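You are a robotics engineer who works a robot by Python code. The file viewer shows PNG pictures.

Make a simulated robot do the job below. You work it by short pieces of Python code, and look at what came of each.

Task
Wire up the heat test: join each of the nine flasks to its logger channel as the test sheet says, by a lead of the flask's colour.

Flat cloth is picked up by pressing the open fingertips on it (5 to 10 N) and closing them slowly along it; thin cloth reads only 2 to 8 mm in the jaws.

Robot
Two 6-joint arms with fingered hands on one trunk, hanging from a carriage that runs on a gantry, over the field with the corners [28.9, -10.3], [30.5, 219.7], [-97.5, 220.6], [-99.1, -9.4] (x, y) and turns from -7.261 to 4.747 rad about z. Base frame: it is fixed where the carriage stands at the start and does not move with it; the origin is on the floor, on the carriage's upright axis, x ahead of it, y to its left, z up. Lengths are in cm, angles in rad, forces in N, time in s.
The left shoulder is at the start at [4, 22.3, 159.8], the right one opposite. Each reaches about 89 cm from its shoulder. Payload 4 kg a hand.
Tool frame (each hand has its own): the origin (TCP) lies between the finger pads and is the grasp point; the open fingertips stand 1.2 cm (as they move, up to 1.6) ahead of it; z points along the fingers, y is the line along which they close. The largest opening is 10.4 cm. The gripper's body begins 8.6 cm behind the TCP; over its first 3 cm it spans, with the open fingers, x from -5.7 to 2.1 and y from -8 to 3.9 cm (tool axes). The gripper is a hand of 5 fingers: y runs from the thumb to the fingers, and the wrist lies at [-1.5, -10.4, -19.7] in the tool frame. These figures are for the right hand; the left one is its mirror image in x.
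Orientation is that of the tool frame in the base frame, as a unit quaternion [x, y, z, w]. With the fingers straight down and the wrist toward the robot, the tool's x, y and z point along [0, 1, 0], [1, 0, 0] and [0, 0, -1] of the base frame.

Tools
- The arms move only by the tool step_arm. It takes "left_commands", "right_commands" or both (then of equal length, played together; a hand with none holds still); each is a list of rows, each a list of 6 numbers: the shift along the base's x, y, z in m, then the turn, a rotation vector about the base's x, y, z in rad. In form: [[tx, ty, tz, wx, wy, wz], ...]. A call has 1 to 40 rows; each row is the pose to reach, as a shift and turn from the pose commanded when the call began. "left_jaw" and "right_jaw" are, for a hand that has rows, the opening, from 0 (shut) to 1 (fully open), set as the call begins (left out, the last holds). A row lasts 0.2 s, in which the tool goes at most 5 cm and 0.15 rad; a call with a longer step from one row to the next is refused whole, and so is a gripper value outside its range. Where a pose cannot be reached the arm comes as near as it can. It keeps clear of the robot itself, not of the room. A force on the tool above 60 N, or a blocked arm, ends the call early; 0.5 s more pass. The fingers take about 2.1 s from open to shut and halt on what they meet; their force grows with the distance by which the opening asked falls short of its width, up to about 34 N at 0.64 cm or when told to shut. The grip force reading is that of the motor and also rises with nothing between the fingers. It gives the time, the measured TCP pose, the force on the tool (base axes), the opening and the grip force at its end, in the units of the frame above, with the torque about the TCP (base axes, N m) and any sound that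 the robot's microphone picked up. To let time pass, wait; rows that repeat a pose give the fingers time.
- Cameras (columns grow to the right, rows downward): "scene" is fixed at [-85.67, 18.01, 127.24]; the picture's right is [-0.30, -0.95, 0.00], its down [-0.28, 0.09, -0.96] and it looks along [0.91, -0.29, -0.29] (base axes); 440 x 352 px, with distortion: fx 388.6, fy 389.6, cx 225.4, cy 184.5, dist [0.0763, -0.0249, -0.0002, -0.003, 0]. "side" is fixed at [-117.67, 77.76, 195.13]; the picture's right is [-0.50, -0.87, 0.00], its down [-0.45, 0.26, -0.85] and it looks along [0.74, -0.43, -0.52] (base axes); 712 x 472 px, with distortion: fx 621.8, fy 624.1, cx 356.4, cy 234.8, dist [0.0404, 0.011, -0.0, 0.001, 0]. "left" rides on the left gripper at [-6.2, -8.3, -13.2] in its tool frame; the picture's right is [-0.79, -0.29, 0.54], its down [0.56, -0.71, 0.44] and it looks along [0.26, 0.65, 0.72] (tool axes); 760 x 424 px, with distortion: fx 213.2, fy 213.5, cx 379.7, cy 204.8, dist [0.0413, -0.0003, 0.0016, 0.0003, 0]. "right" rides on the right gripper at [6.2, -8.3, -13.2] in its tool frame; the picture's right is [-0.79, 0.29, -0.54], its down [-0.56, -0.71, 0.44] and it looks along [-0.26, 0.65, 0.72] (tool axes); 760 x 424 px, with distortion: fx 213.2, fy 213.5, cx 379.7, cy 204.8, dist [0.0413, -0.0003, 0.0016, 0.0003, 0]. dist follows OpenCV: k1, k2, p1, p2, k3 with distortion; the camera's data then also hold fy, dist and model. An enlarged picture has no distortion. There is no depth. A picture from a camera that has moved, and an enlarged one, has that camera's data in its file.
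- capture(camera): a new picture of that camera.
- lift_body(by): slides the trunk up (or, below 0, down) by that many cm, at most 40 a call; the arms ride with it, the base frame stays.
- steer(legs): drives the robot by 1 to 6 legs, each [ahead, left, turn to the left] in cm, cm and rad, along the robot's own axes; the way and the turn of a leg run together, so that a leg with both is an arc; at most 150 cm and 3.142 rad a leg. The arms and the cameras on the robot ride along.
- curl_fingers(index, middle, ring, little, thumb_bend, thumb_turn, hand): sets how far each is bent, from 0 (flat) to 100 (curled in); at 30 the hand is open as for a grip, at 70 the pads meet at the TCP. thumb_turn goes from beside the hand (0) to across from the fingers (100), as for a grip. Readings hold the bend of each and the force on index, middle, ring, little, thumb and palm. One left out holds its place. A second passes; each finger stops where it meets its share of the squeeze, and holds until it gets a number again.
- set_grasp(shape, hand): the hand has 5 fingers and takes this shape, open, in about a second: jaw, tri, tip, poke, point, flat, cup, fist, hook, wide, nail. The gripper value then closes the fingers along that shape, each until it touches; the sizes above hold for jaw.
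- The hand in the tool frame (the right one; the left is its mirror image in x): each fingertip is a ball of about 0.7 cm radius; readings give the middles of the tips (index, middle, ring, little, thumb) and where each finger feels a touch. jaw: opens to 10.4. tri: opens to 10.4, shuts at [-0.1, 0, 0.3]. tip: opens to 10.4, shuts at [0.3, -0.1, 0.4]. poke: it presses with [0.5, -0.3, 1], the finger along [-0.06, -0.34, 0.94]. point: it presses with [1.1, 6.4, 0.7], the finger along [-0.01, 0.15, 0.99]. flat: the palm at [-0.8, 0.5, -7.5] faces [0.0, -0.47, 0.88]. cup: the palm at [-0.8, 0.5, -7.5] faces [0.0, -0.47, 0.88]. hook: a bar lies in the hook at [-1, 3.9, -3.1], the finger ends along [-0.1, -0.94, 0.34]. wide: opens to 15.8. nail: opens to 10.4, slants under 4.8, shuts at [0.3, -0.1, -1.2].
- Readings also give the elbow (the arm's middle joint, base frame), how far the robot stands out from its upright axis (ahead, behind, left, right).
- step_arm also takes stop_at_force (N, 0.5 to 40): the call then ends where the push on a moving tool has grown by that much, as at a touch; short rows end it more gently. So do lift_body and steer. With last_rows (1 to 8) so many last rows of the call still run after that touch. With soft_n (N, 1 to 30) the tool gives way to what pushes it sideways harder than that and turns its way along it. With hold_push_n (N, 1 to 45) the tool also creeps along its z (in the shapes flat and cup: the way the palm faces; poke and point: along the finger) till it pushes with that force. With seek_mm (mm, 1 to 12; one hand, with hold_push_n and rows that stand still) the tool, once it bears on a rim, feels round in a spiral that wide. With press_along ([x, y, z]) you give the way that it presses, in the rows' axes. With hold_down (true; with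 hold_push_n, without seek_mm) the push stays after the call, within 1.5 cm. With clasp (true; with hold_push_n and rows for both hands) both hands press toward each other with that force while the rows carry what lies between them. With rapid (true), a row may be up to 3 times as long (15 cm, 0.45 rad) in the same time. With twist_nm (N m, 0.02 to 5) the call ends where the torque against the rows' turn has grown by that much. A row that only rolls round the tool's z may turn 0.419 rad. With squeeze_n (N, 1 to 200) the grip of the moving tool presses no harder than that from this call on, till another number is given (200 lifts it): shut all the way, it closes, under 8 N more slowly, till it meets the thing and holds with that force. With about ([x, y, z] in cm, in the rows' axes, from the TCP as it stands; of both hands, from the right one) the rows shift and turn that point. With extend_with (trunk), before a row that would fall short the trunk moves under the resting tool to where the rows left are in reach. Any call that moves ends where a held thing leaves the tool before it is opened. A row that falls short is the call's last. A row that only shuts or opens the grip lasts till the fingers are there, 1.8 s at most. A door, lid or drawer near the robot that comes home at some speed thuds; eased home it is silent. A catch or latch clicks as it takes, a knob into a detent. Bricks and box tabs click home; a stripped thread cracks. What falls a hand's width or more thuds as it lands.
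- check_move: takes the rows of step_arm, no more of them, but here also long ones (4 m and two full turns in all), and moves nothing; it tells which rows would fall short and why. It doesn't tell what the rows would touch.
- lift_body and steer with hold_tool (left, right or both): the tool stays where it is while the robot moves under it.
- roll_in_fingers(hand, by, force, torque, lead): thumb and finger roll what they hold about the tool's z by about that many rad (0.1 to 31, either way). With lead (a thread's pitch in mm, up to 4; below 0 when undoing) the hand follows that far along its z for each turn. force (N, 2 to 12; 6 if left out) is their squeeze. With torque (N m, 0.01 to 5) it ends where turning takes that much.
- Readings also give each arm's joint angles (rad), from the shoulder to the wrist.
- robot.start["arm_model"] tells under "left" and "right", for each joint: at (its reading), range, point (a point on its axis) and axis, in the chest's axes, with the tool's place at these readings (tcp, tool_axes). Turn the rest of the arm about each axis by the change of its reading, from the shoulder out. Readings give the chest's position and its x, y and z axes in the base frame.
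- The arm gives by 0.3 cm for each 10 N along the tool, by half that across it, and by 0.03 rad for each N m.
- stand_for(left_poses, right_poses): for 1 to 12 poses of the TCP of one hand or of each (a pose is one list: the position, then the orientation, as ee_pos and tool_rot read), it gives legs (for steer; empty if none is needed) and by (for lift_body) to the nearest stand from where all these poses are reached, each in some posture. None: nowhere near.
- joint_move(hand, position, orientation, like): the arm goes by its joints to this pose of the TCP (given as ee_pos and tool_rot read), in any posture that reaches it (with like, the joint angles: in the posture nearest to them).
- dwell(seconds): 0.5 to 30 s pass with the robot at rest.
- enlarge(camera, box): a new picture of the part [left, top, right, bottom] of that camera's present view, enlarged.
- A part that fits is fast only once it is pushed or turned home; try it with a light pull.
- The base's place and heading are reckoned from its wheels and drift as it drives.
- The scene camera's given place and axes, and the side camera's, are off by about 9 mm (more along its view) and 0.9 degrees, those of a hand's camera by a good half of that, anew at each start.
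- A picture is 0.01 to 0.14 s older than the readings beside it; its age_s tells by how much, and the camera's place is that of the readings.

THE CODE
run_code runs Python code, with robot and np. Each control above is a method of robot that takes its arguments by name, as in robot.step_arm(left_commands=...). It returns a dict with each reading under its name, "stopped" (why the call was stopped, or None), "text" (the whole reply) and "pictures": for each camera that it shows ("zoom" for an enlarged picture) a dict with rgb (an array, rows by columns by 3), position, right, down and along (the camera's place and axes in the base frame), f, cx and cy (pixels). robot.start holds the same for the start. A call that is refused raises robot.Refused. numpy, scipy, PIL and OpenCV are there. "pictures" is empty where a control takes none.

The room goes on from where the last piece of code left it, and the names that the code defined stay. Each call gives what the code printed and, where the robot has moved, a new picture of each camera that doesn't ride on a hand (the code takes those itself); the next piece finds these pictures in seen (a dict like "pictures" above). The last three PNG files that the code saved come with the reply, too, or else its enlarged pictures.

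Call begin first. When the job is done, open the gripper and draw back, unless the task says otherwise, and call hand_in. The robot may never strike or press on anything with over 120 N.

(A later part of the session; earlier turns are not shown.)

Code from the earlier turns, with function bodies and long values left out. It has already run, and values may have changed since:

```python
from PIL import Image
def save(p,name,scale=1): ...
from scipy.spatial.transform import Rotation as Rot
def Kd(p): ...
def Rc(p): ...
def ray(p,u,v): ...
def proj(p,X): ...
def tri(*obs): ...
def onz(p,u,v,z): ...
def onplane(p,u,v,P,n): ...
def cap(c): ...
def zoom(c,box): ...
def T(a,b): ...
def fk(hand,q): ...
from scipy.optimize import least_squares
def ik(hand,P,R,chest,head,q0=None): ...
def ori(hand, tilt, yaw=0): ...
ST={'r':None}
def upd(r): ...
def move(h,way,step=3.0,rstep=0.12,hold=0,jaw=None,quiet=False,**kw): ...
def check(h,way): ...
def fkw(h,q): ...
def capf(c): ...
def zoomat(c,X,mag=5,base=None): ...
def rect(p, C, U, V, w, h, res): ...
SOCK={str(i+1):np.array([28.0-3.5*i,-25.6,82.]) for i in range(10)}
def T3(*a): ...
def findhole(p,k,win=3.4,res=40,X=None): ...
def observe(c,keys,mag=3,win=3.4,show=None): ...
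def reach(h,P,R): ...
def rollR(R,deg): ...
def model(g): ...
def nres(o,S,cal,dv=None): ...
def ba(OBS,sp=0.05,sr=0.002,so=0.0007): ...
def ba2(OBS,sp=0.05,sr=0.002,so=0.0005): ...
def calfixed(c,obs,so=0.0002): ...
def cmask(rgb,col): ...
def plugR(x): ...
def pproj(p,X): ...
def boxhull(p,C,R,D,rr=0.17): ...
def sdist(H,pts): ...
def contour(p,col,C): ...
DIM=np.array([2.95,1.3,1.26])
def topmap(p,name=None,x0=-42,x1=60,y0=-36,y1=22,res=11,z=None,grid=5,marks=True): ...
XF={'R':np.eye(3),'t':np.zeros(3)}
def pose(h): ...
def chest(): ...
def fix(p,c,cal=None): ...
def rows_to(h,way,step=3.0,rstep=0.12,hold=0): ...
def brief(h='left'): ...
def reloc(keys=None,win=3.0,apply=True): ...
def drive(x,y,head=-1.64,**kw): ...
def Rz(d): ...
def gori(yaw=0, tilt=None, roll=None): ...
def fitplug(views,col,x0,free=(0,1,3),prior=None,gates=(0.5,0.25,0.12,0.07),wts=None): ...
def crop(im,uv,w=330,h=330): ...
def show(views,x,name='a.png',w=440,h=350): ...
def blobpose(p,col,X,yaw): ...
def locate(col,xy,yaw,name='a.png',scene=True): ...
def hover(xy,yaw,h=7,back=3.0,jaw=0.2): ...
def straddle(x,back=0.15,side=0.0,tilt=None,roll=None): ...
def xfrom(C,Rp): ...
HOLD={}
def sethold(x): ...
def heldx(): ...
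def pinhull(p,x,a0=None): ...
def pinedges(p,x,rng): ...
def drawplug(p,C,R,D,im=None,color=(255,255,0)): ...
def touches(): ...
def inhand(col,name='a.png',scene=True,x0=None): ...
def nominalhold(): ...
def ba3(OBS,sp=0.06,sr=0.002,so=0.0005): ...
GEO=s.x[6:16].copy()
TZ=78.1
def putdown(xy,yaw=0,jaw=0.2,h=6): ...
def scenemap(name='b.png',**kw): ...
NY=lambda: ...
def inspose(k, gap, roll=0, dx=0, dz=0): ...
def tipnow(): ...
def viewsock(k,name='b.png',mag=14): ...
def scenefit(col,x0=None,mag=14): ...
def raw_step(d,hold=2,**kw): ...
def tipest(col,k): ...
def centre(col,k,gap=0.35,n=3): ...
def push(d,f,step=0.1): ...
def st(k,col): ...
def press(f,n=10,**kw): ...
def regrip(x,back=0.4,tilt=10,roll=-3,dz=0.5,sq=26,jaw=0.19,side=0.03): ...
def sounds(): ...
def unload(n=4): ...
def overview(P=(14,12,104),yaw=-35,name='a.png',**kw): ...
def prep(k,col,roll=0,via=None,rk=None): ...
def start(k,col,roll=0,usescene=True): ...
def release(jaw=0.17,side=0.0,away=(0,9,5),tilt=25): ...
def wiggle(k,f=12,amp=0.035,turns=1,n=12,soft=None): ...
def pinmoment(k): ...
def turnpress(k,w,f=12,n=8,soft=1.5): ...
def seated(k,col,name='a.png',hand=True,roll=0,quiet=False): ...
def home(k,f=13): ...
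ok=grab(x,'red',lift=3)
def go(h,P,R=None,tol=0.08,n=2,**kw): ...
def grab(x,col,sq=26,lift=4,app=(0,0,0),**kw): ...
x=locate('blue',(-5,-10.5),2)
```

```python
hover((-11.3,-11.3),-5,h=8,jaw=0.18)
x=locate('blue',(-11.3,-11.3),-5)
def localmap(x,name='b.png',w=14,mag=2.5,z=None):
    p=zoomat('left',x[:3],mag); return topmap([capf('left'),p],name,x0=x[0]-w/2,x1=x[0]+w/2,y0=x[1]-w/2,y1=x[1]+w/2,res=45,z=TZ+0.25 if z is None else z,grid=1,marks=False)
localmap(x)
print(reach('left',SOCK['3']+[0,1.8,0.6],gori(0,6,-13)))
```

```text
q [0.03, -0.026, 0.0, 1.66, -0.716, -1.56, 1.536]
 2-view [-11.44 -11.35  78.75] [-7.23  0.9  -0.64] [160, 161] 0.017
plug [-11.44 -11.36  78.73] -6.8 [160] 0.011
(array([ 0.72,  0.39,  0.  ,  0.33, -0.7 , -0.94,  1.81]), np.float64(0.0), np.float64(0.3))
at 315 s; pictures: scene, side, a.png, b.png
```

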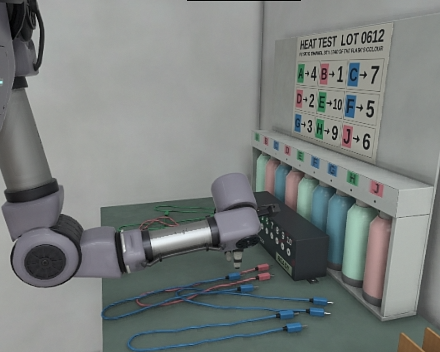

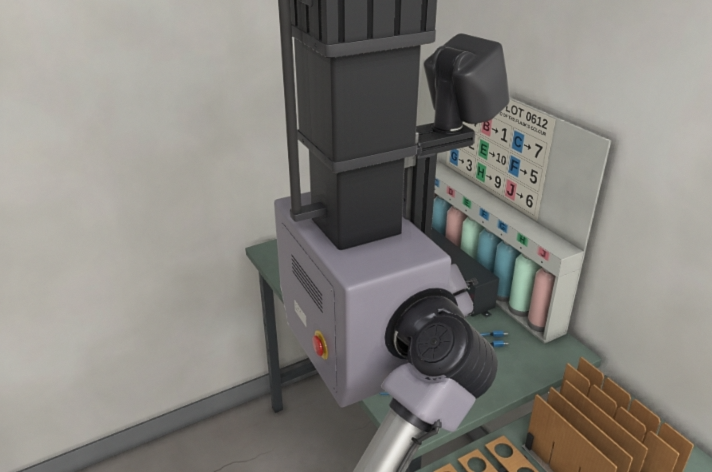

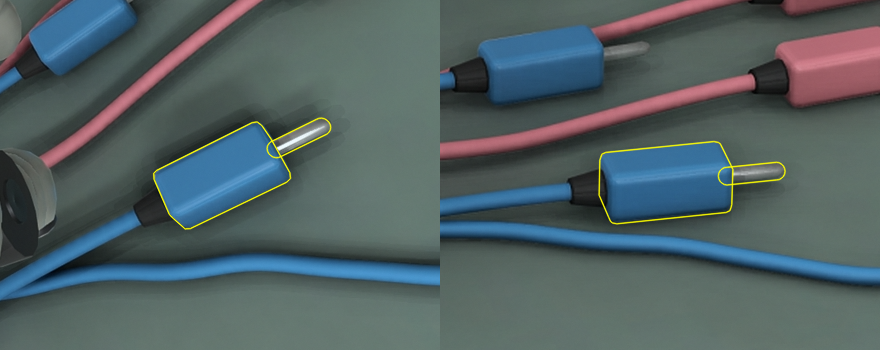

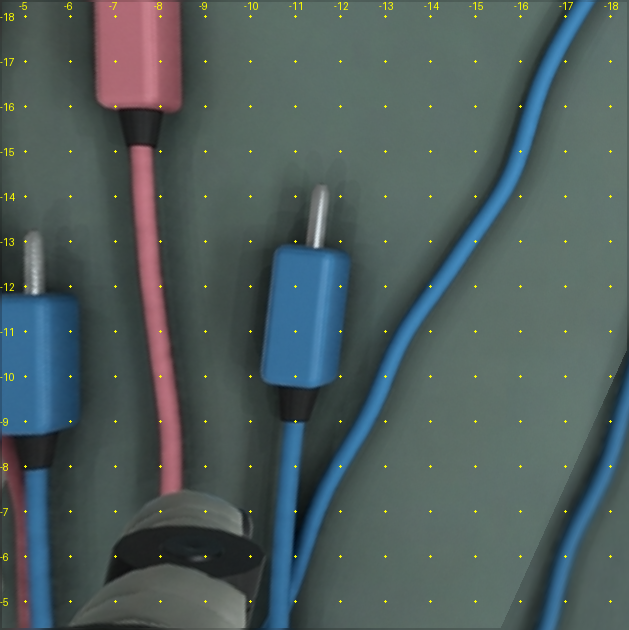

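```python
def grab_slide(x,col,ahead=2.2,sq=26,lift=4,back=0.3,side=0.0,roll=None,tilt=None,close=True):
    yaw=np.degrees(x[3]); R=gori(yaw,tilt,roll); o=Rz(yaw)@np.array([0.03+side,back,0]); a=Rz(yaw)@np.array([0,-ahead,0]); z0=x[2]-0.63; P=x[:3]+o+a
    go('left',[P[0],P[1],z0+3.6],R,n=1,tol=0.3); go('left',[P[0],P[1],z0+2.9],R,tol=0.15,n=1)
    z=zoomat('left',x[:3],5)
    if z is not None:
        x2,n,e=fitplug([z],col,x,gates=(0.3,0.15,0.08))
        if n[0]>60 and np.linalg.norm(x2[:2]-x[:2])<0.4 and abs(x2[3]-x[3])<0.08: x=x2; P=x[:3]+o+a
    r=upd(robot.step_arm(left_commands=rows_to('left',[([P[0],P[1],z0+2.4],R),([P[0],P[1],z0+0.7],R)],0.15),stop_at_force=2.0))
    Pn,Rn=pose('left'); print('touch at',Pn,'aim',P[:2],r['left_force'],r.get('left_touch'))
    if Pn[2]>z0+1.6: print('STOPPED HIGH'); return None
    Q=x[:3]+o; Q[2]=Pn[2]+0.1
    r=move('left',[(Pn+[0,0,0.1],Rn),(Q,R)],step=0.25,hold=1,stop_at_force=5); print(r.get('left_touch'))
    return x
def shut(x,sq=26,lift=4):
    Pn,Rn=pose('left'); sethold(x); HOLD['C'][1]=-0.05; HOLD['C'][2]=np.clip(HOLD['C'][2],0.3,0.7)
    raw_step([0,0,0.0],hold=6,left_jaw=0,squeeze_n=sq)
    r=move('left',[(Pn+[0,0,lift],Rn)],step=0.8); print(r.get('left_touch'),HOLD['C']); t=dict(touches())
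    return len(t)==3 and 1.1<t[0][1]-t[4][1]<1.55
x1=grab_slide(x,'blue')
save(zoomat('left',x[:3],3),'a.png'); save(zoomat('scene',x[:3],9),'b.png',1.6)
```

```text
touch at [-11.38 -13.18  79.26] aim [-11.69 -13.39] [-0.3, -0.1, 0.9] [None, None, None, None, [0.39, -1.83, 1.23]]
t 323.0 P [-11.52 -11.25  79.43] F [-0.5, 0.3, 1.1] w 1.99 ff [0.0, 0.1] 0.0 stop None
None
at 323 s; pictures: scene, side, a.png, b.png
```

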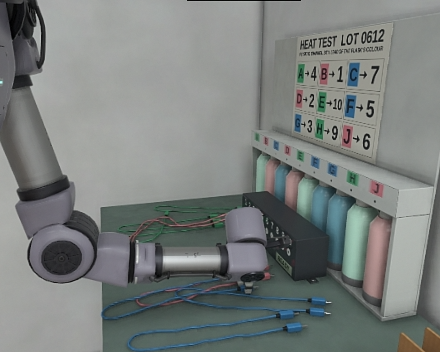

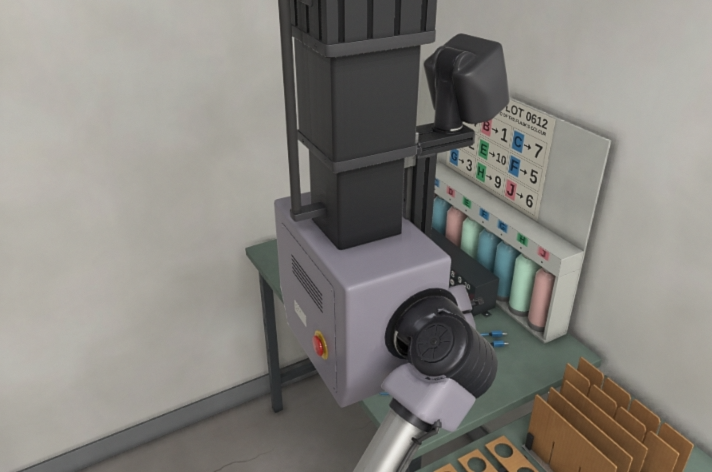

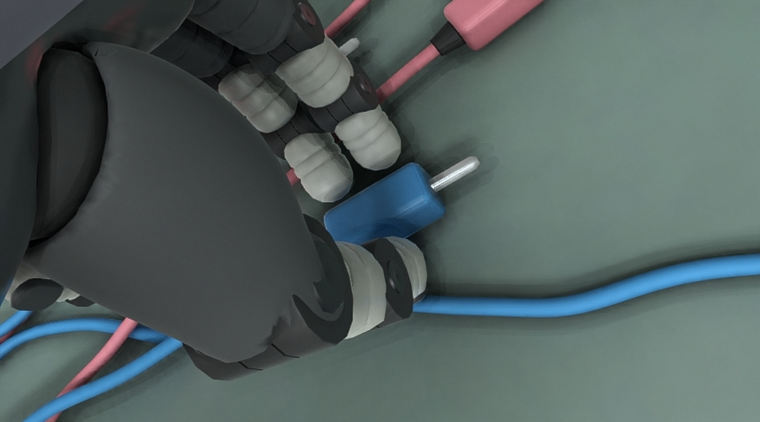

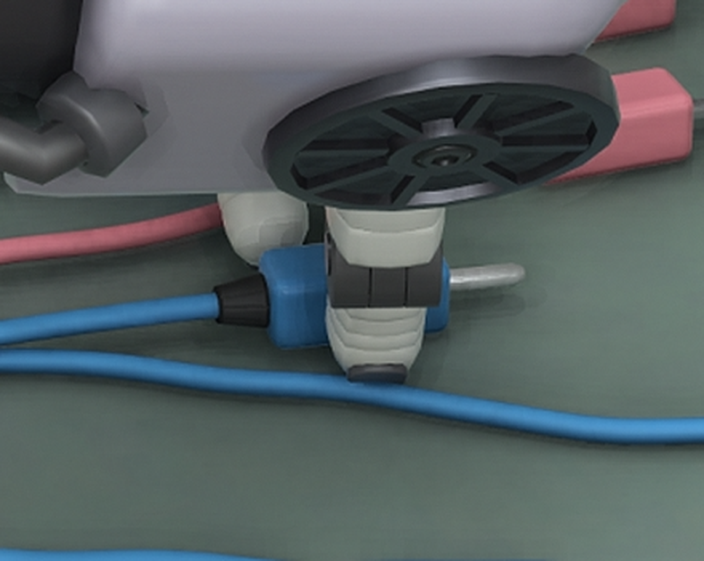

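```python
ok=shut(x1); print(ok)
if ok:
    go('left',[-9,-12,92],gori(0),n=0,step=1.5); go('left',[1,-14,92],gori(0),n=0,step=1.5)
    drive(-35,36); brief()
    x=prep('3','blue',roll=9,via=[[15,-14.5,90]],rk=['3','4','5','6','7'])
save(zoom('scene',[60,170,300,352]),'c.png',2.3)
```

```text
t 326.7 P [-11.58 -11.19  83.38] F [-0.4, 0.1, -0.6] w 0.79 ff [12.5, 11.0] 23.4 stop None
[[-0.71, 0.65, 0.33], [1.0, 0.68, 0.28], None, None, [0.18, -0.72, 0.32]] [-0.17 -0.05  0.7 ]
True
drive [-35.06  35.93 134.89] None
t 331.9 P [ 12.02 -13.93  91.86] F [-0.7, -0.4, 0.9] w 0.78 ff [13.1, 10.7] 23.9 stop None
t 334.0 P [ 16.3  -15.05  85.13] F [0.2, 0.0, -0.2] w 0.75 ff [12.3, 11.8] 24.1 stop None
reloc 4 [ 0.12 -0.12 -0.01] [-0.  0.  0.] rms 0.11
held C [ 0.06 -0.01  0.74] tip [-2.81  0.1   0.88] ypr [-0.1  3.6 13.2] scene off [ 0.04 -0.04 -0.02] [74, 119, 13, 9] 0.011
at 334 s; pictures: scene, side, a.png, c.png
```

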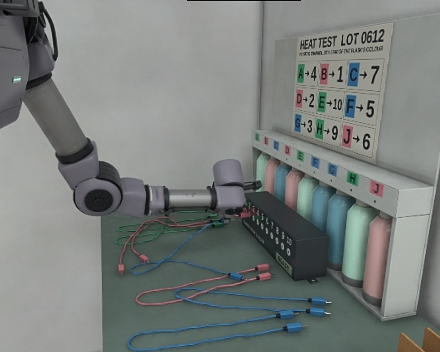

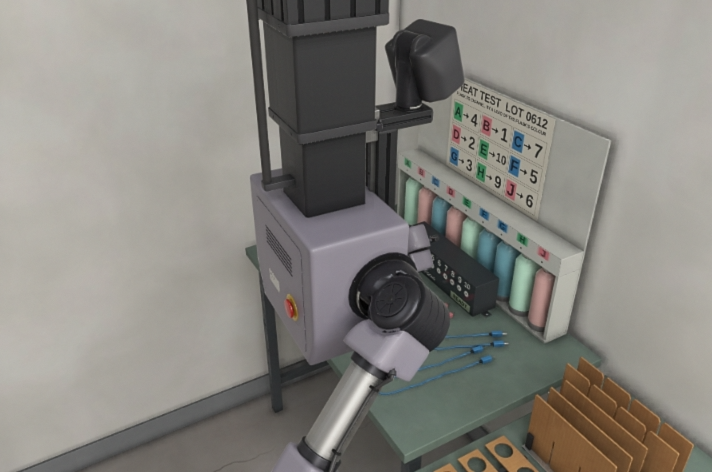

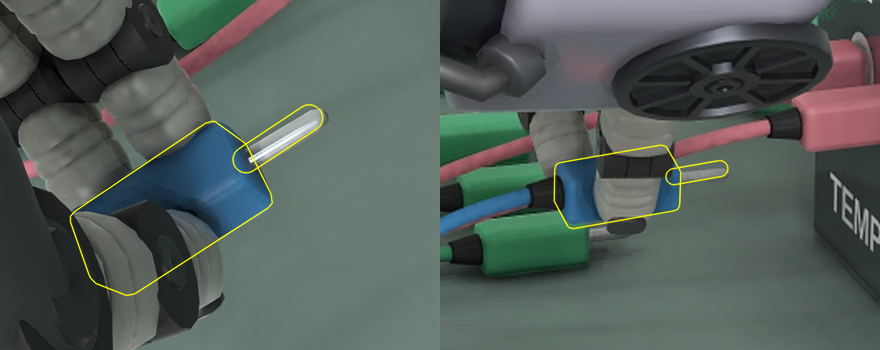

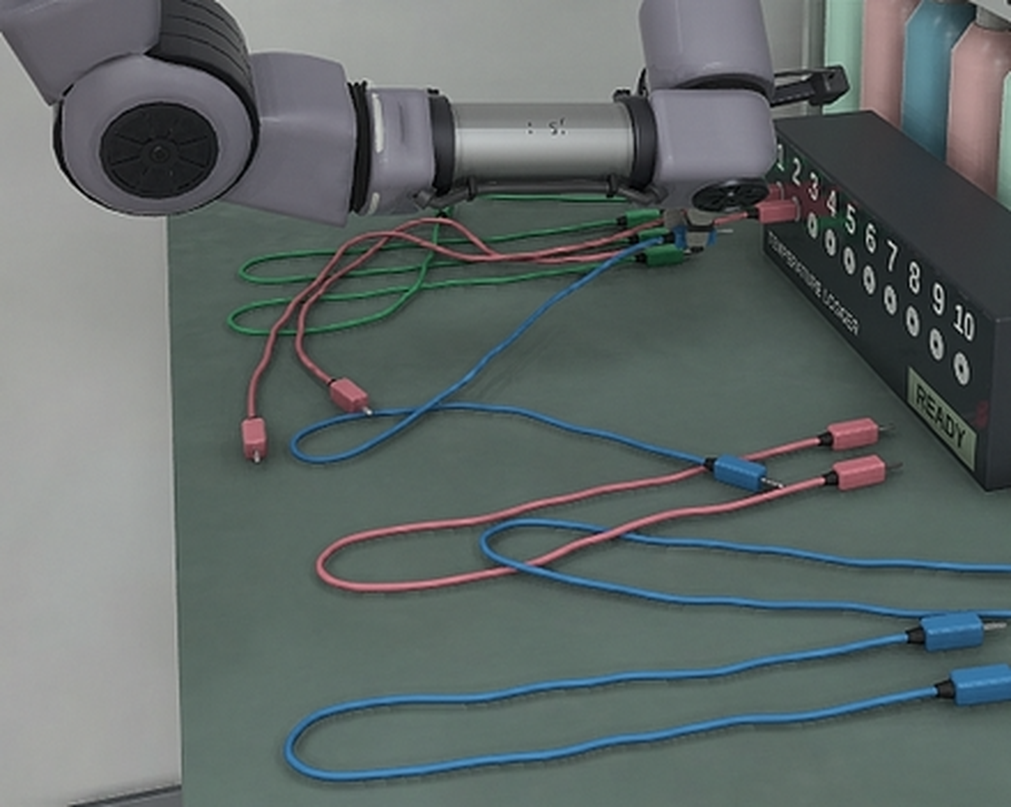

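```python
x=heldx(); x[:3]+=plugR(x)[:,0]*0.1; x[4]=np.radians(2); x=inhand('blue',x0=x,name='b.png')
if start('3','blue',roll=11):
    sn=home('3'); print('snap',sn); x=seated('3','blue',hand=False,roll=11)
else: viewsock('3','a.png')
```

```text
held C [0.07 0.03 0.81] tip [-2.78  0.16  1.17] ypr [ 1.2 -0.7 17.2] scene off [ 0.07 -0.09  0.07] [80, 118, 23, 7] 0.012
 tip-socket [-0.12  0.66  0.21] scene-read [0.13 0.12]
 tip-socket [0.   0.47 0.12] scene-read [-0.01  0.17]
started: tip [ 0.09 -0.41 -0.15] [ 0.13 -0.48  0.01] F [0.2, 2.8, 0.2] stop
 turn [0.9 0.  2.3] tip [ 0.14 -0.96 -0.2 ] [-0.3, 11.2, 2.2] M [-0.05 -0.01 -0.03] [ 1.9 -1.5 11.5] [12.1, 12.7] [] None
 turn [-1.1 -0.  -0.6] tip [ 0.15 -1.47 -0.16] [-2.6, 14.4, 5.3] M [0.05 0.02 0.02] [ 1.2 -0.4 11.5] [12.1, 12.5] ['heard: snap'] None
 turn [0. 0. 0.] tip [ 0.08 -1.55 -0.25] [-0.8, 14.2, 0.9] M [-0.08  0.02  0.07] [ 1.5 -0.4 11.3] [13.4, 12.4] [] None
snap True
3 gap -0.24 roll -2.3 [208] 0.013
at 346 s; pictures: scene, side, b.png, a.png
```

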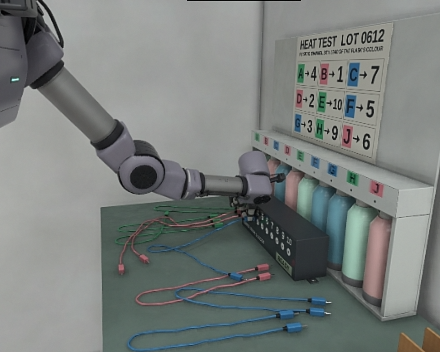

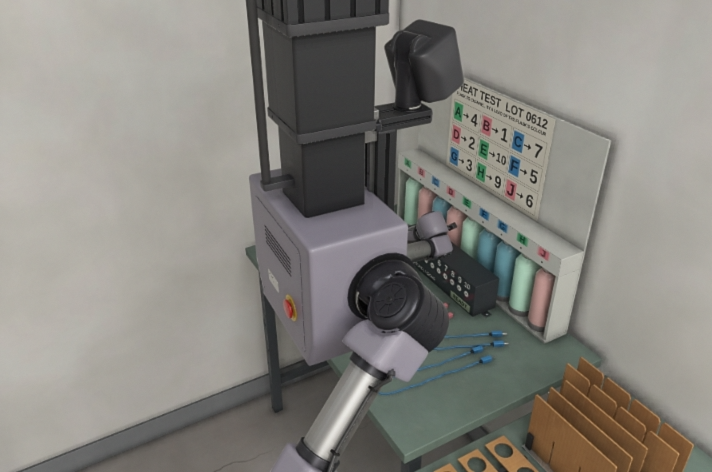

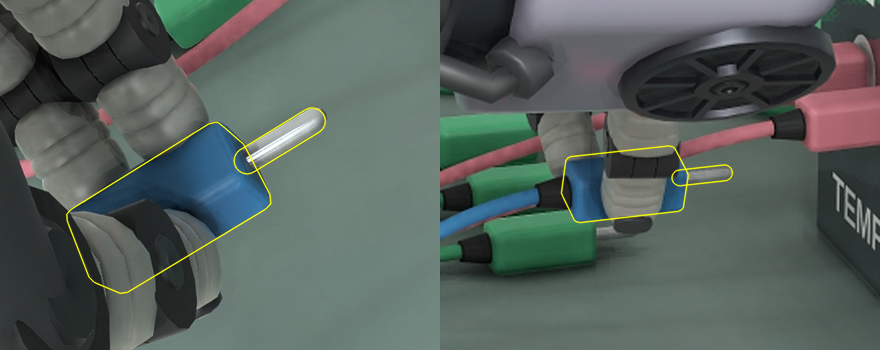

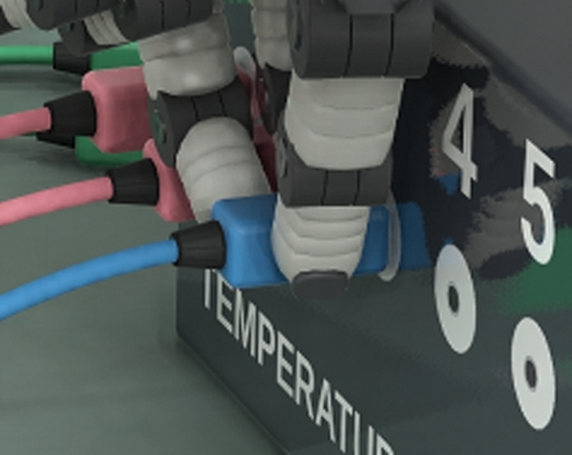

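```python
def gapof(p,k,col,roll=0):
    x=np.r_[SOCK[k]+NY()*(DIM[0]/2+0.05),GEO[6],0,np.radians(roll)]; pts,sc=contour(p,col,x[:3])
    e=pproj(p,np.array([x[:3],x[:3]+NY()])); a=(e[1]-e[0]); pts=pts[(pts-e[0])@a>0]
    for thr in(0.4,0.2,0.08):
        s_=pts[np.abs(sdist(boxhull(p,x[:3],plugR(x),DIM),pts))<thr*sc]
        mk=lambda y:np.r_[SOCK[k]+NY()*(DIM[0]/2+y[0])+[0,0,y[2]],GEO[6],0,y[1]]
        f=lambda y:np.r_[(sdist(boxhull(p,mk(y)[:3],plugR(mk(y)),DIM),s_)+0.5)/sc,0.1*(y[1]-np.radians(roll)),y[2]*0.5,y[0]*0.01]
        y=least_squares(f,[(x[:3]-SOCK[k])@NY()-DIM[0]/2,x[5],0],loss='cauchy',f_scale=max(0.025,thr/4)).x; x=mk(y)
    return x,y[0],len(s_)
def seated(k,col,name='a.png',hand=True,roll=0):
    C=SOCK[k]+NY()*1.5; vs=[zoomat('scene',C,14)]; zl=zoomat('left',C,5) if hand else None
    x,g,n=gapof(vs[0],k,col,roll); print(k,'gap',round(g,2),'roll',np.degrees(x[5]).round(1),n)
    ims=[crop(v['rgb'],pproj(v,(SOCK[k]+NY()*1.2)[None])[0],440,350) for v in vs+([zl] if zl else [])]
    if name: Image.fromarray(np.hstack(ims)).resize((int(440*len(ims)*1.3),455),Image.LANCZOS).save(name)
    return x
release(jaw=0.16,side=-0.1)
x=seated('3','blue',roll=11); seated('2','red',None,False); seated('1','red',None,False)
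go('left',[22,-4,95],gori(-10,15),n=0); save(cap('left'),'c.png',1.4); scenemap('b.png',y1=30)
```

```text
unload [-0.78 14.2   0.9 ] -> [2.28, 3.68, -1.56]
  unload [ 2.29  3.68 -1.56] -> [0.99, 2.88, -0.1]
  unload [ 0.99  2.88 -0.1 ] -> [0.1, -0.44, 0.73]
 light pull [-0.8, -2.5, -0.4] True []
  unload [-0.8 -2.5 -0.4] -> [-0.14, -1.14, -0.27]
t 352.4 P [ 16.2  -22.62  84.95] F [-0.3, 0.6, 0.8] w 1.72 ff [0.2, 1.1] 0.1 stop None
3 gap -0.06 roll 0.1 141
2 gap -0.25 roll -22.2 88
1 gap -0.01 roll -2.8 124
at 357 s; pictures: scene, side, a.png, c.png, b.png
```

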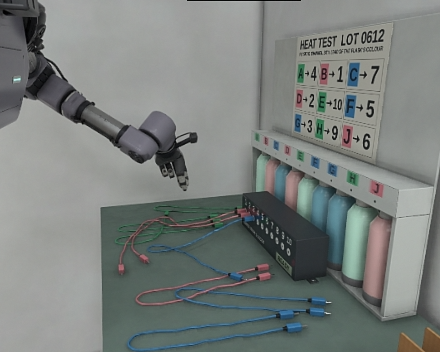

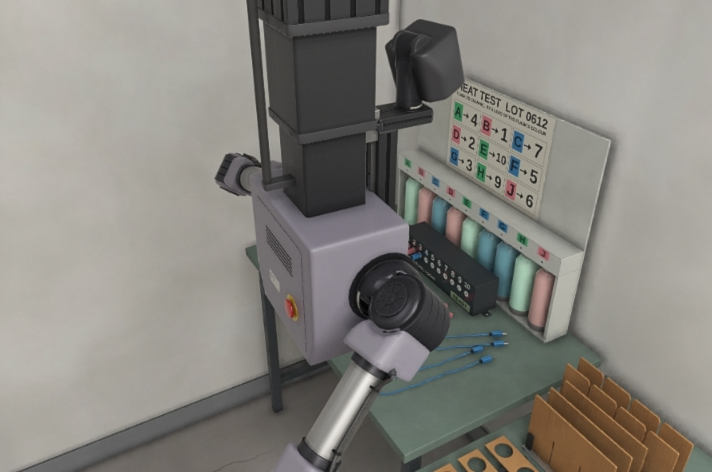

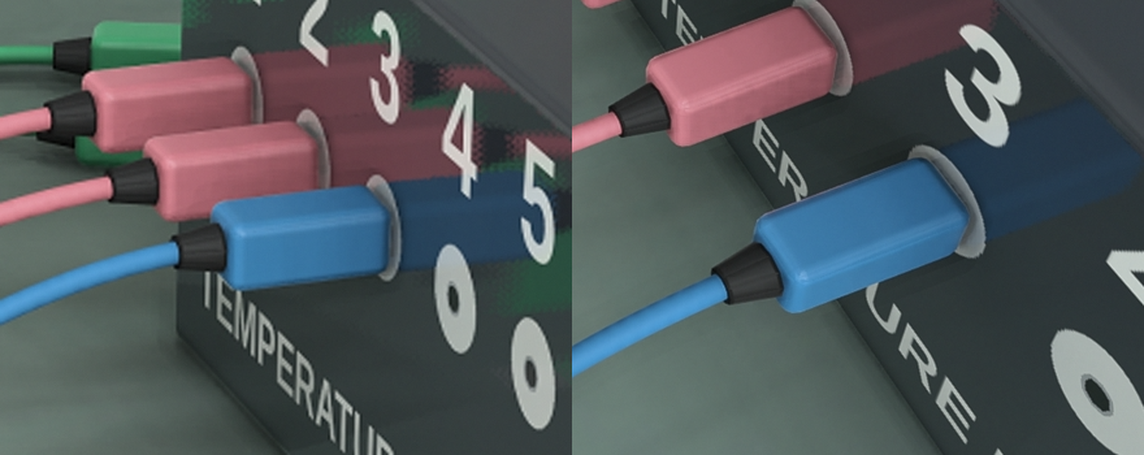

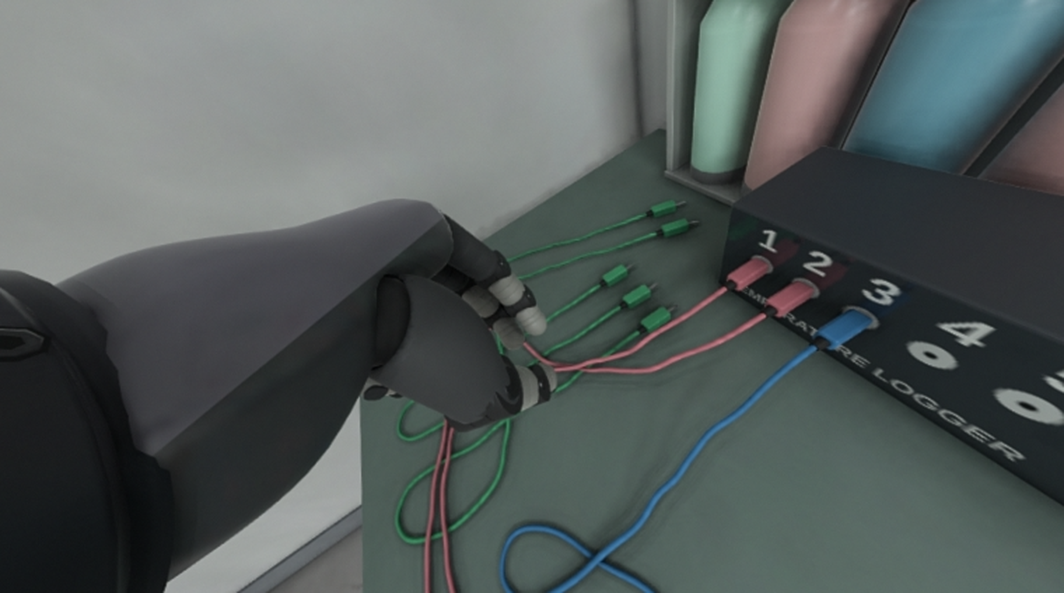

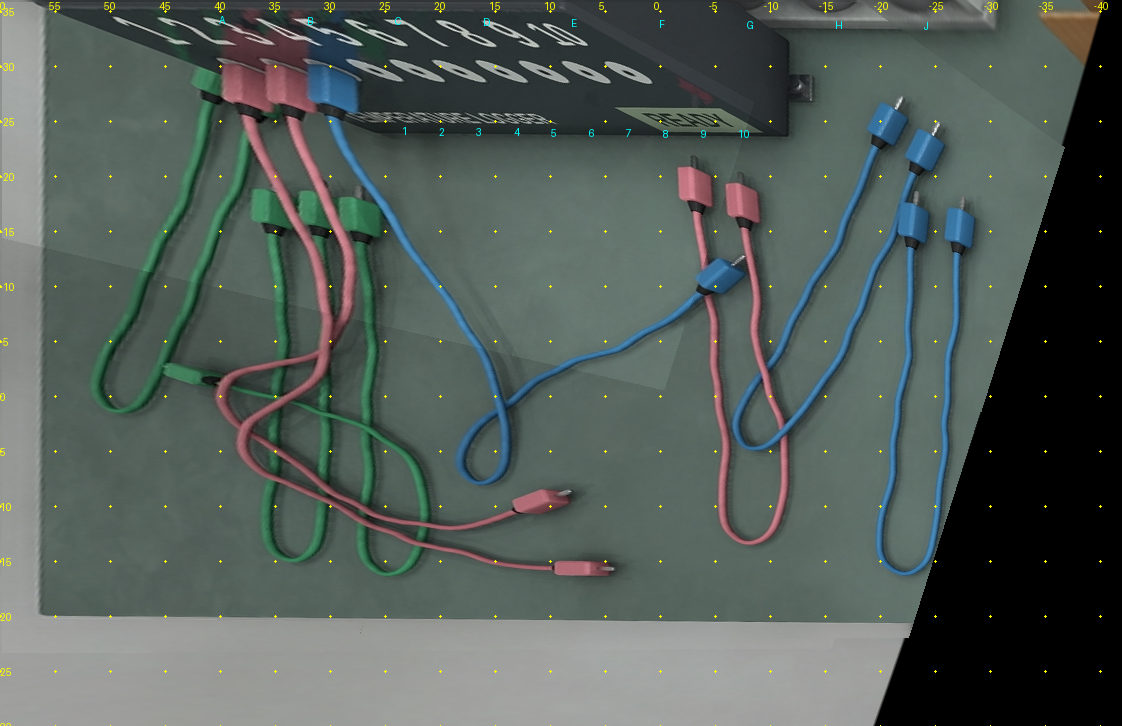

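```python
go('left',[28,-8,93],gori(0,10),n=0)
drive(-25,34)
go('left',[26,-8,93],gori(-15,20),n=0); reloc(['4','5','6','7','A','B','C'])
hover((35,-16.5),0,h=8,jaw=0.18)
x=locate('green',(35,-16.5),0); localmap(x)
```

```text
drive [-24.95  34.01 134.84] None
reloc: too few 2
q [0.138, 0.555, 0.0, 1.299, -0.159, -1.361, 1.641]
 2-view [ 34.96 -16.91  78.46] [-2.42 -0.55  7.17] [163, 182] 0.009
plug [ 34.89 -16.92  78.73] -2.8 [242] 0.012
at 363 s; pictures: scene, side, a.png, b.png
```

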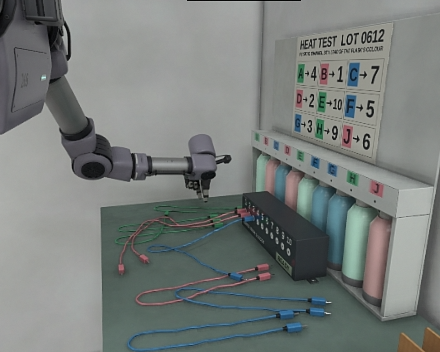

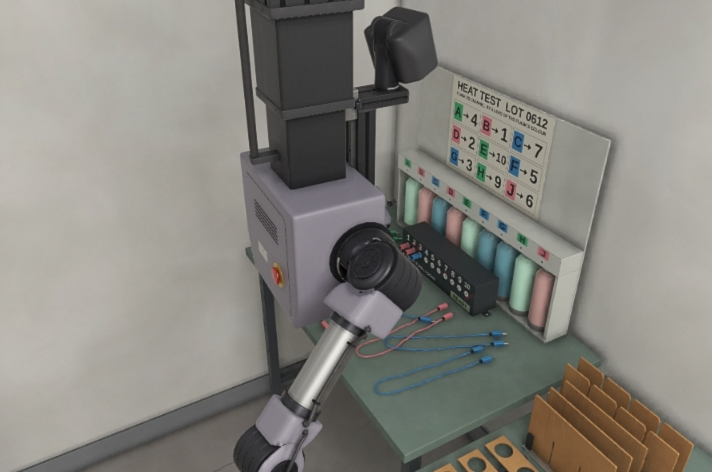

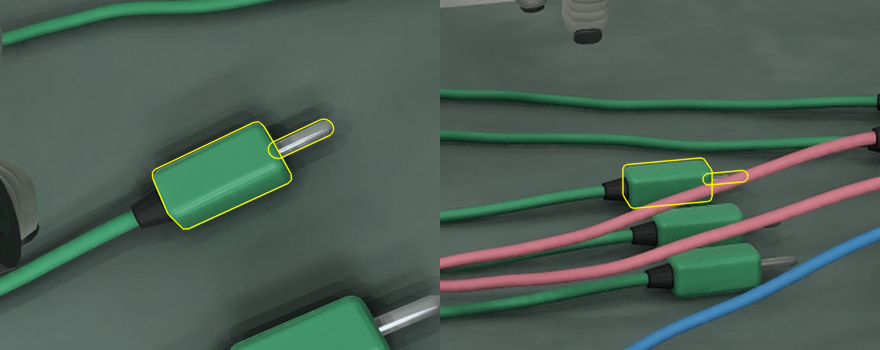

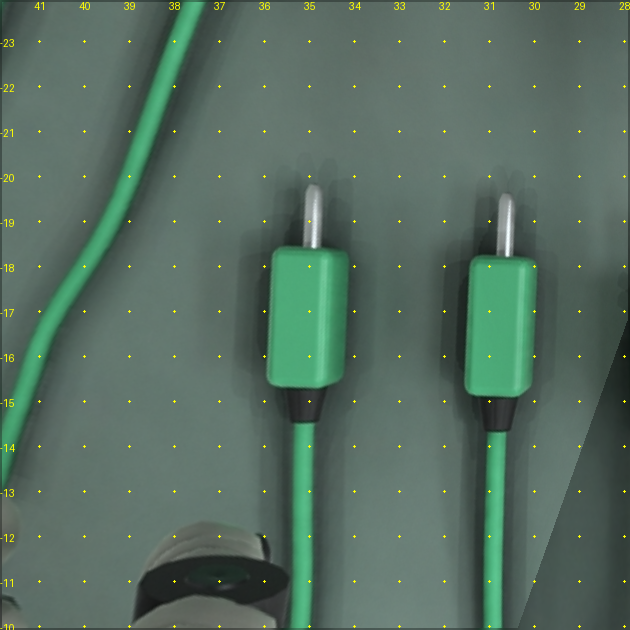

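```python
ok=grab(x,'green',lift=5); print(ok)
if ok:
    go('left',[32,-15,91],gori(0),n=0,step=1.5); go('left',[20,-15,91],gori(0),n=0,step=1.2); brief()
    x=prep('4','green',roll=10,via=[[13,-15,90]],rk=['4','5','6','7','8'])
save(zoom('scene',[60,170,300,352]),'c.png',2.3)
```

```text
touch at [ 34.68 -16.62  79.26] aim [ 34.71 -16.57] [0.6, 0.3, 1.6] [None, None, None, None, [0.43, -1.82, 1.06]]
t 373.5 P [ 34.71 -16.66  84.07] F [-0.4, 0.5, -0.5] w 0.78 ff [12.8, 12.0] 25.0 stop None
[[-0.61, 0.66, 0.42], [1.03, 0.59, 0.26], None, None, [-0.03, -0.62, 0.18]] [-0.19 -0.05  0.55]
True
t 378.0 P [ 19.89 -15.17  90.91] F [-0.3, -0.5, -0.6] w 0.78 ff [12.8, 12.0] 24.9 stop None
t 380.9 P [ 13.07 -15.35  84.84] F [0.0, -0.5, -0.3] w 0.79 ff [13.3, 11.4] 24.9 stop None
reloc 4 [0.   0.06 0.05] [ 0. -0. -0.] rms 0.16
held C [-0.15  0.03  0.68] tip [-3.01  0.2   0.88] ypr [-1.2  2.  11.4] scene off [ 0.02 -0.01  0.05] [74, 75, 14, 14] 0.012
at 381 s; pictures: scene, side, a.png, c.png
```

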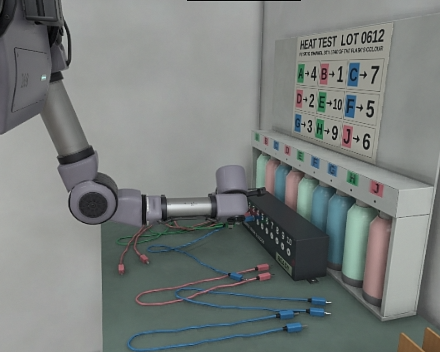

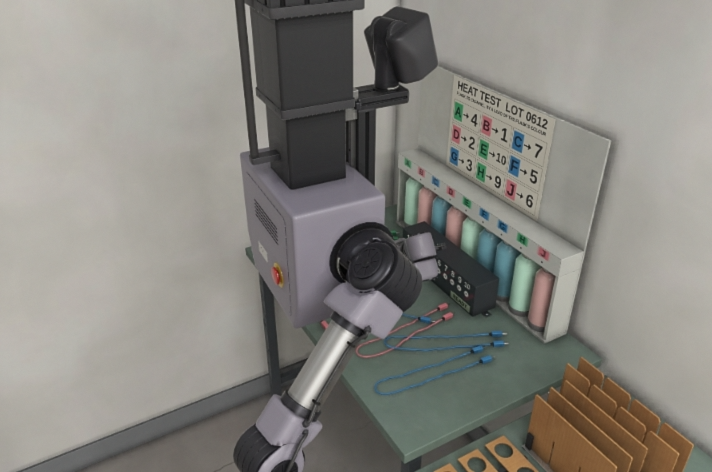

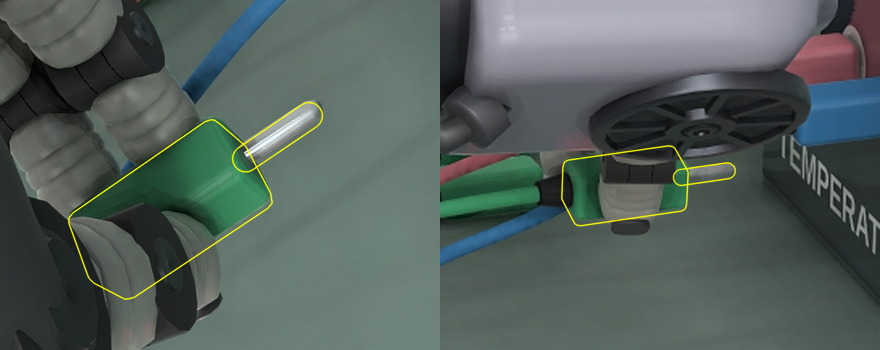

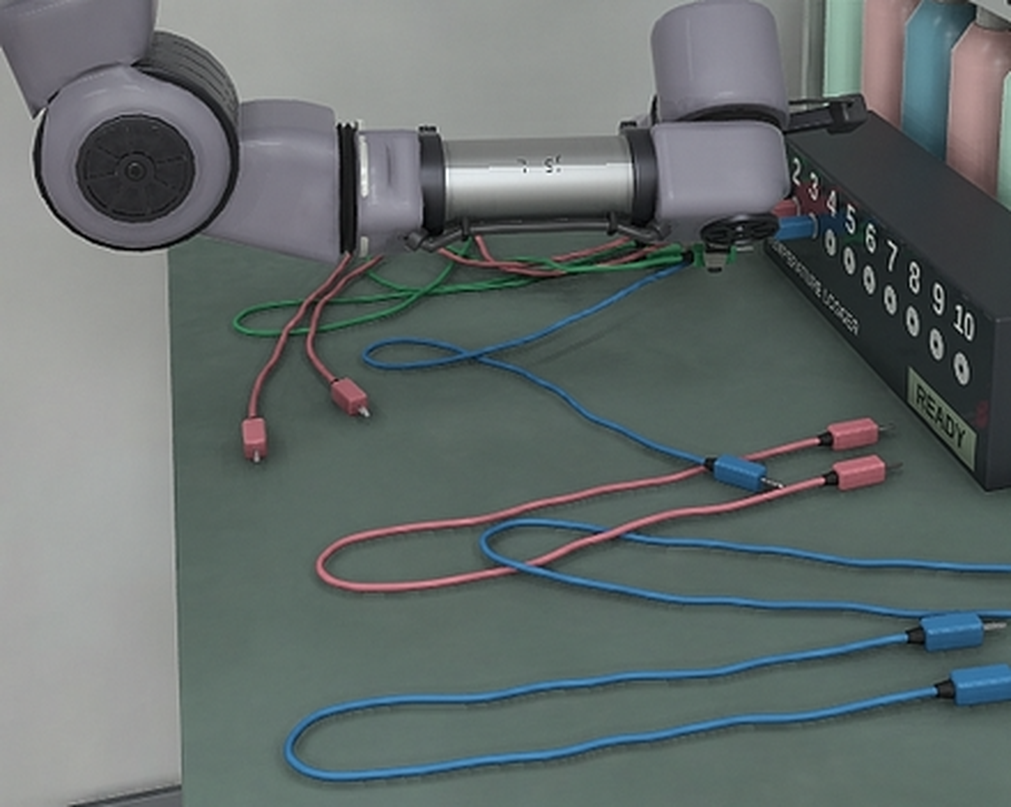

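```python
if start('4','green',roll=10):
    sn=home('4'); print('snap',sn); x=seated('4','green',hand=False,roll=10)
else: viewsock('4','a.png')
```

```text
tip-socket [0.09 0.57 0.24] scene-read [0.06 0.09]
 tip-socket [ 0.1   0.45 -0.09] scene-read [0.03 0.05]
 tip-socket [-0.01  0.5   0.01] scene-read [0.02 0.01]
started: tip [ 0.07 -0.38 -0.09] [ 0.08 -0.42 -0.04] F [0.0, 3.4, 0.8] stop
 turn [0.9 0.  2.3] tip [ 0.08 -0.91 -0.21] [0.2, 9.8, 1.6] M [-0.05  0.01 -0.06] [ 1.8 -1.2 10.3] [13.2, 13.3] [] None
 turn [-1.2 -0.  -1.4] tip [ 0.1  -1.36 -0.22] [-0.1, 12.9, 2.0] M [-0.04 -0.02 -0.01] [ 0.9 -0.3  9.7] [14.0, 12.6] ['heard: snap'] None
 turn [0. 0. 0.] tip [ 0.12 -1.35 -0.23] [-1.6, 14.1, 3.9] M [-0.02 -0.03  0.02] [ 0.9 -0.3  9.8] [13.7, 12.4] [] None
snap True
4 gap -0.3 roll -4.3 130
at 394 s; pictures: scene, side, a.png
```

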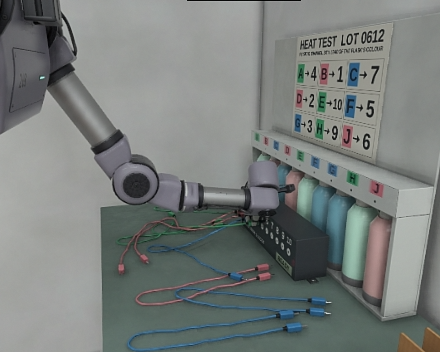

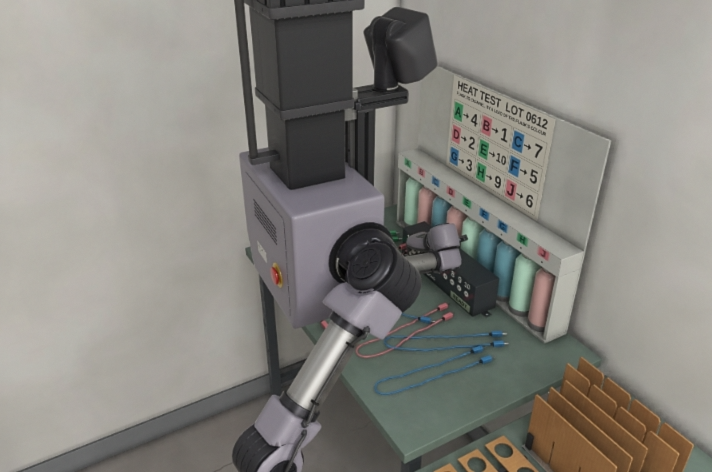

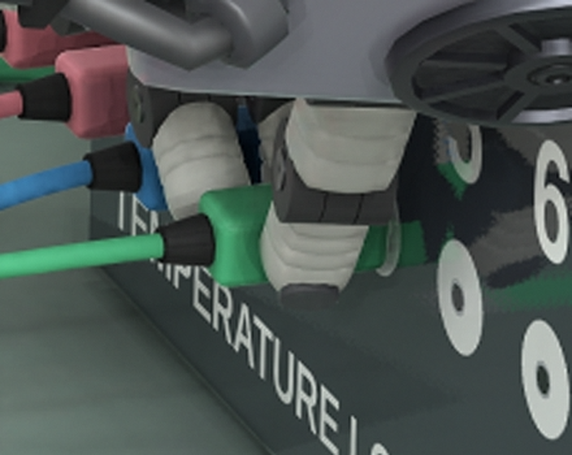

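```python
def home(k,f=13):
    snapped=turnpress(k,[0.005,0,0.025],f=f,n=8,soft=None)
    for i in range(6):
        was=snapped
        M,_=pinmoment(k); w=np.clip(0.35*M,-0.04,0.04)*[1,0,1]*(0 if was else 1)
        F=XF['R']@np.array(ST['r']['left_force'])
        snapped|=turnpress(k,w,f=f+1+(i>2)*2,n=8,soft=1.5 if np.hypot(F[0],F[2])>2.5 else None)
        if was and ST['r']['left_force'][1]>f-2: break
    return snapped
release(jaw=0.16,side=-0.1)
x=seated('4','green',roll=10)
go('left',[26,-4,96],gori(-10,15),n=0); save(cap('left'),'c.png',1.4); scenemap('b.png',y1=30)
```

```text
unload [-1.59 14.1   3.9 ] -> [0.48, 4.66, 1.07]
  unload [0.48 4.66 1.07] -> [0.32, 1.45, -0.1]
 light pull [-0.6, -1.4, 0.1] True []
  unload [-0.6 -1.4  0.1] -> [-0.28, -1.02, -0.46]
t 400.2 P [ 12.8  -22.31  84.78] F [0.0, -0.4, 0.7] w 1.7 ff [0.0, 0.0] 0.1 stop None
4 gap -0.08 roll 1.1 150
at 405 s; pictures: scene, side, a.png, c.png, b.png
```

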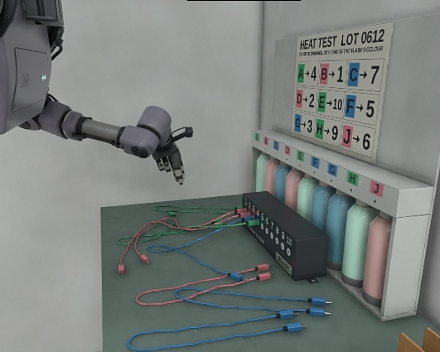

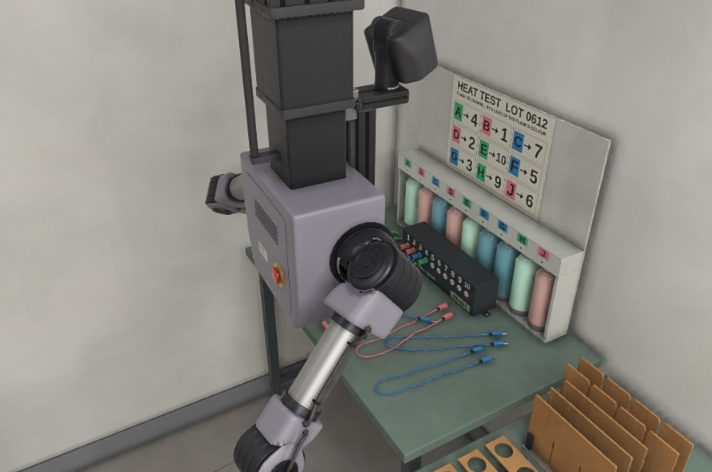

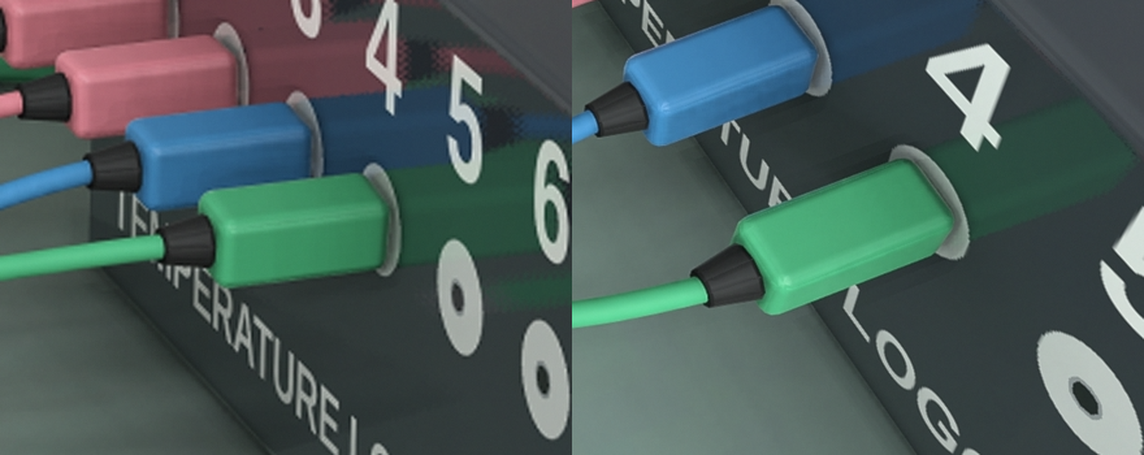

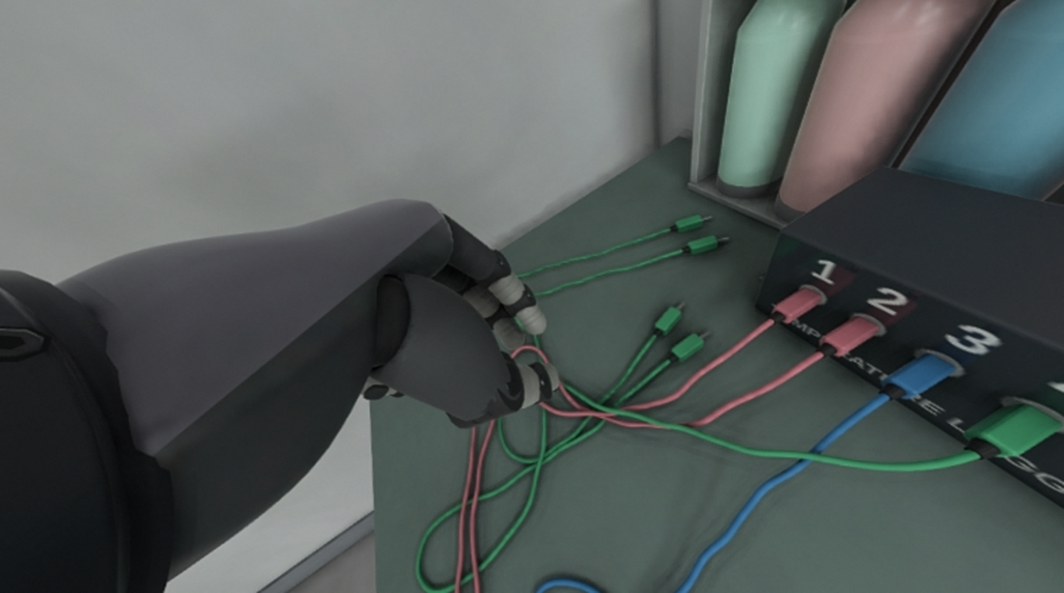

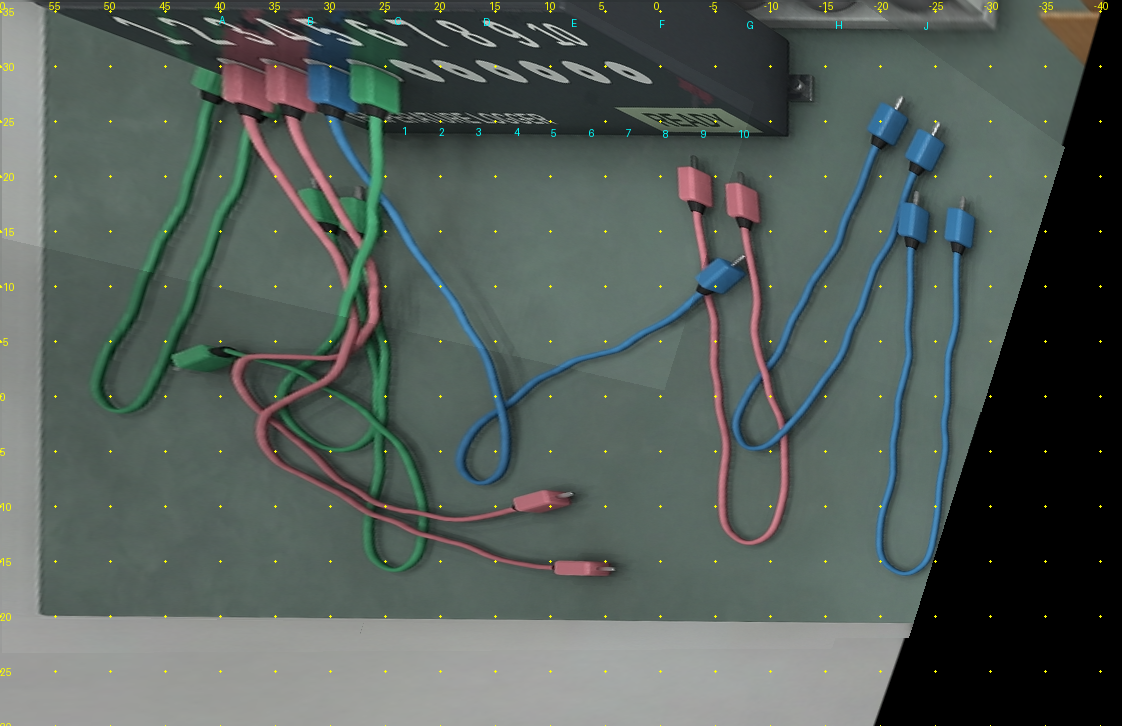

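```python
drive(-46,36)
go('left',[2,-6,93],gori(-10,20),n=0); reloc([str(i) for i in range(5,11)])
hover((-5.5,-11),-45,h=8,jaw=0.18)
x=locate('blue',(-5.5,-11),-45); localmap(x)
```

```text
drive [-45.77  35.89 134.75] None
reloc 6 [-0.06  0.01 -0.01] [0. 0. 0.] rms 0.07
q [-0.204, 0.401, 0.0, 1.838, -0.152, -1.152, 1.096]
 2-view [ -5.78 -11.    78.66] [-49.26   0.41  -2.73] [162, 202] 0.017
plug [ -5.81 -10.99  78.73] -49.2 [166] 0.014
at 410 s; pictures: scene, side, a.png, b.png
```

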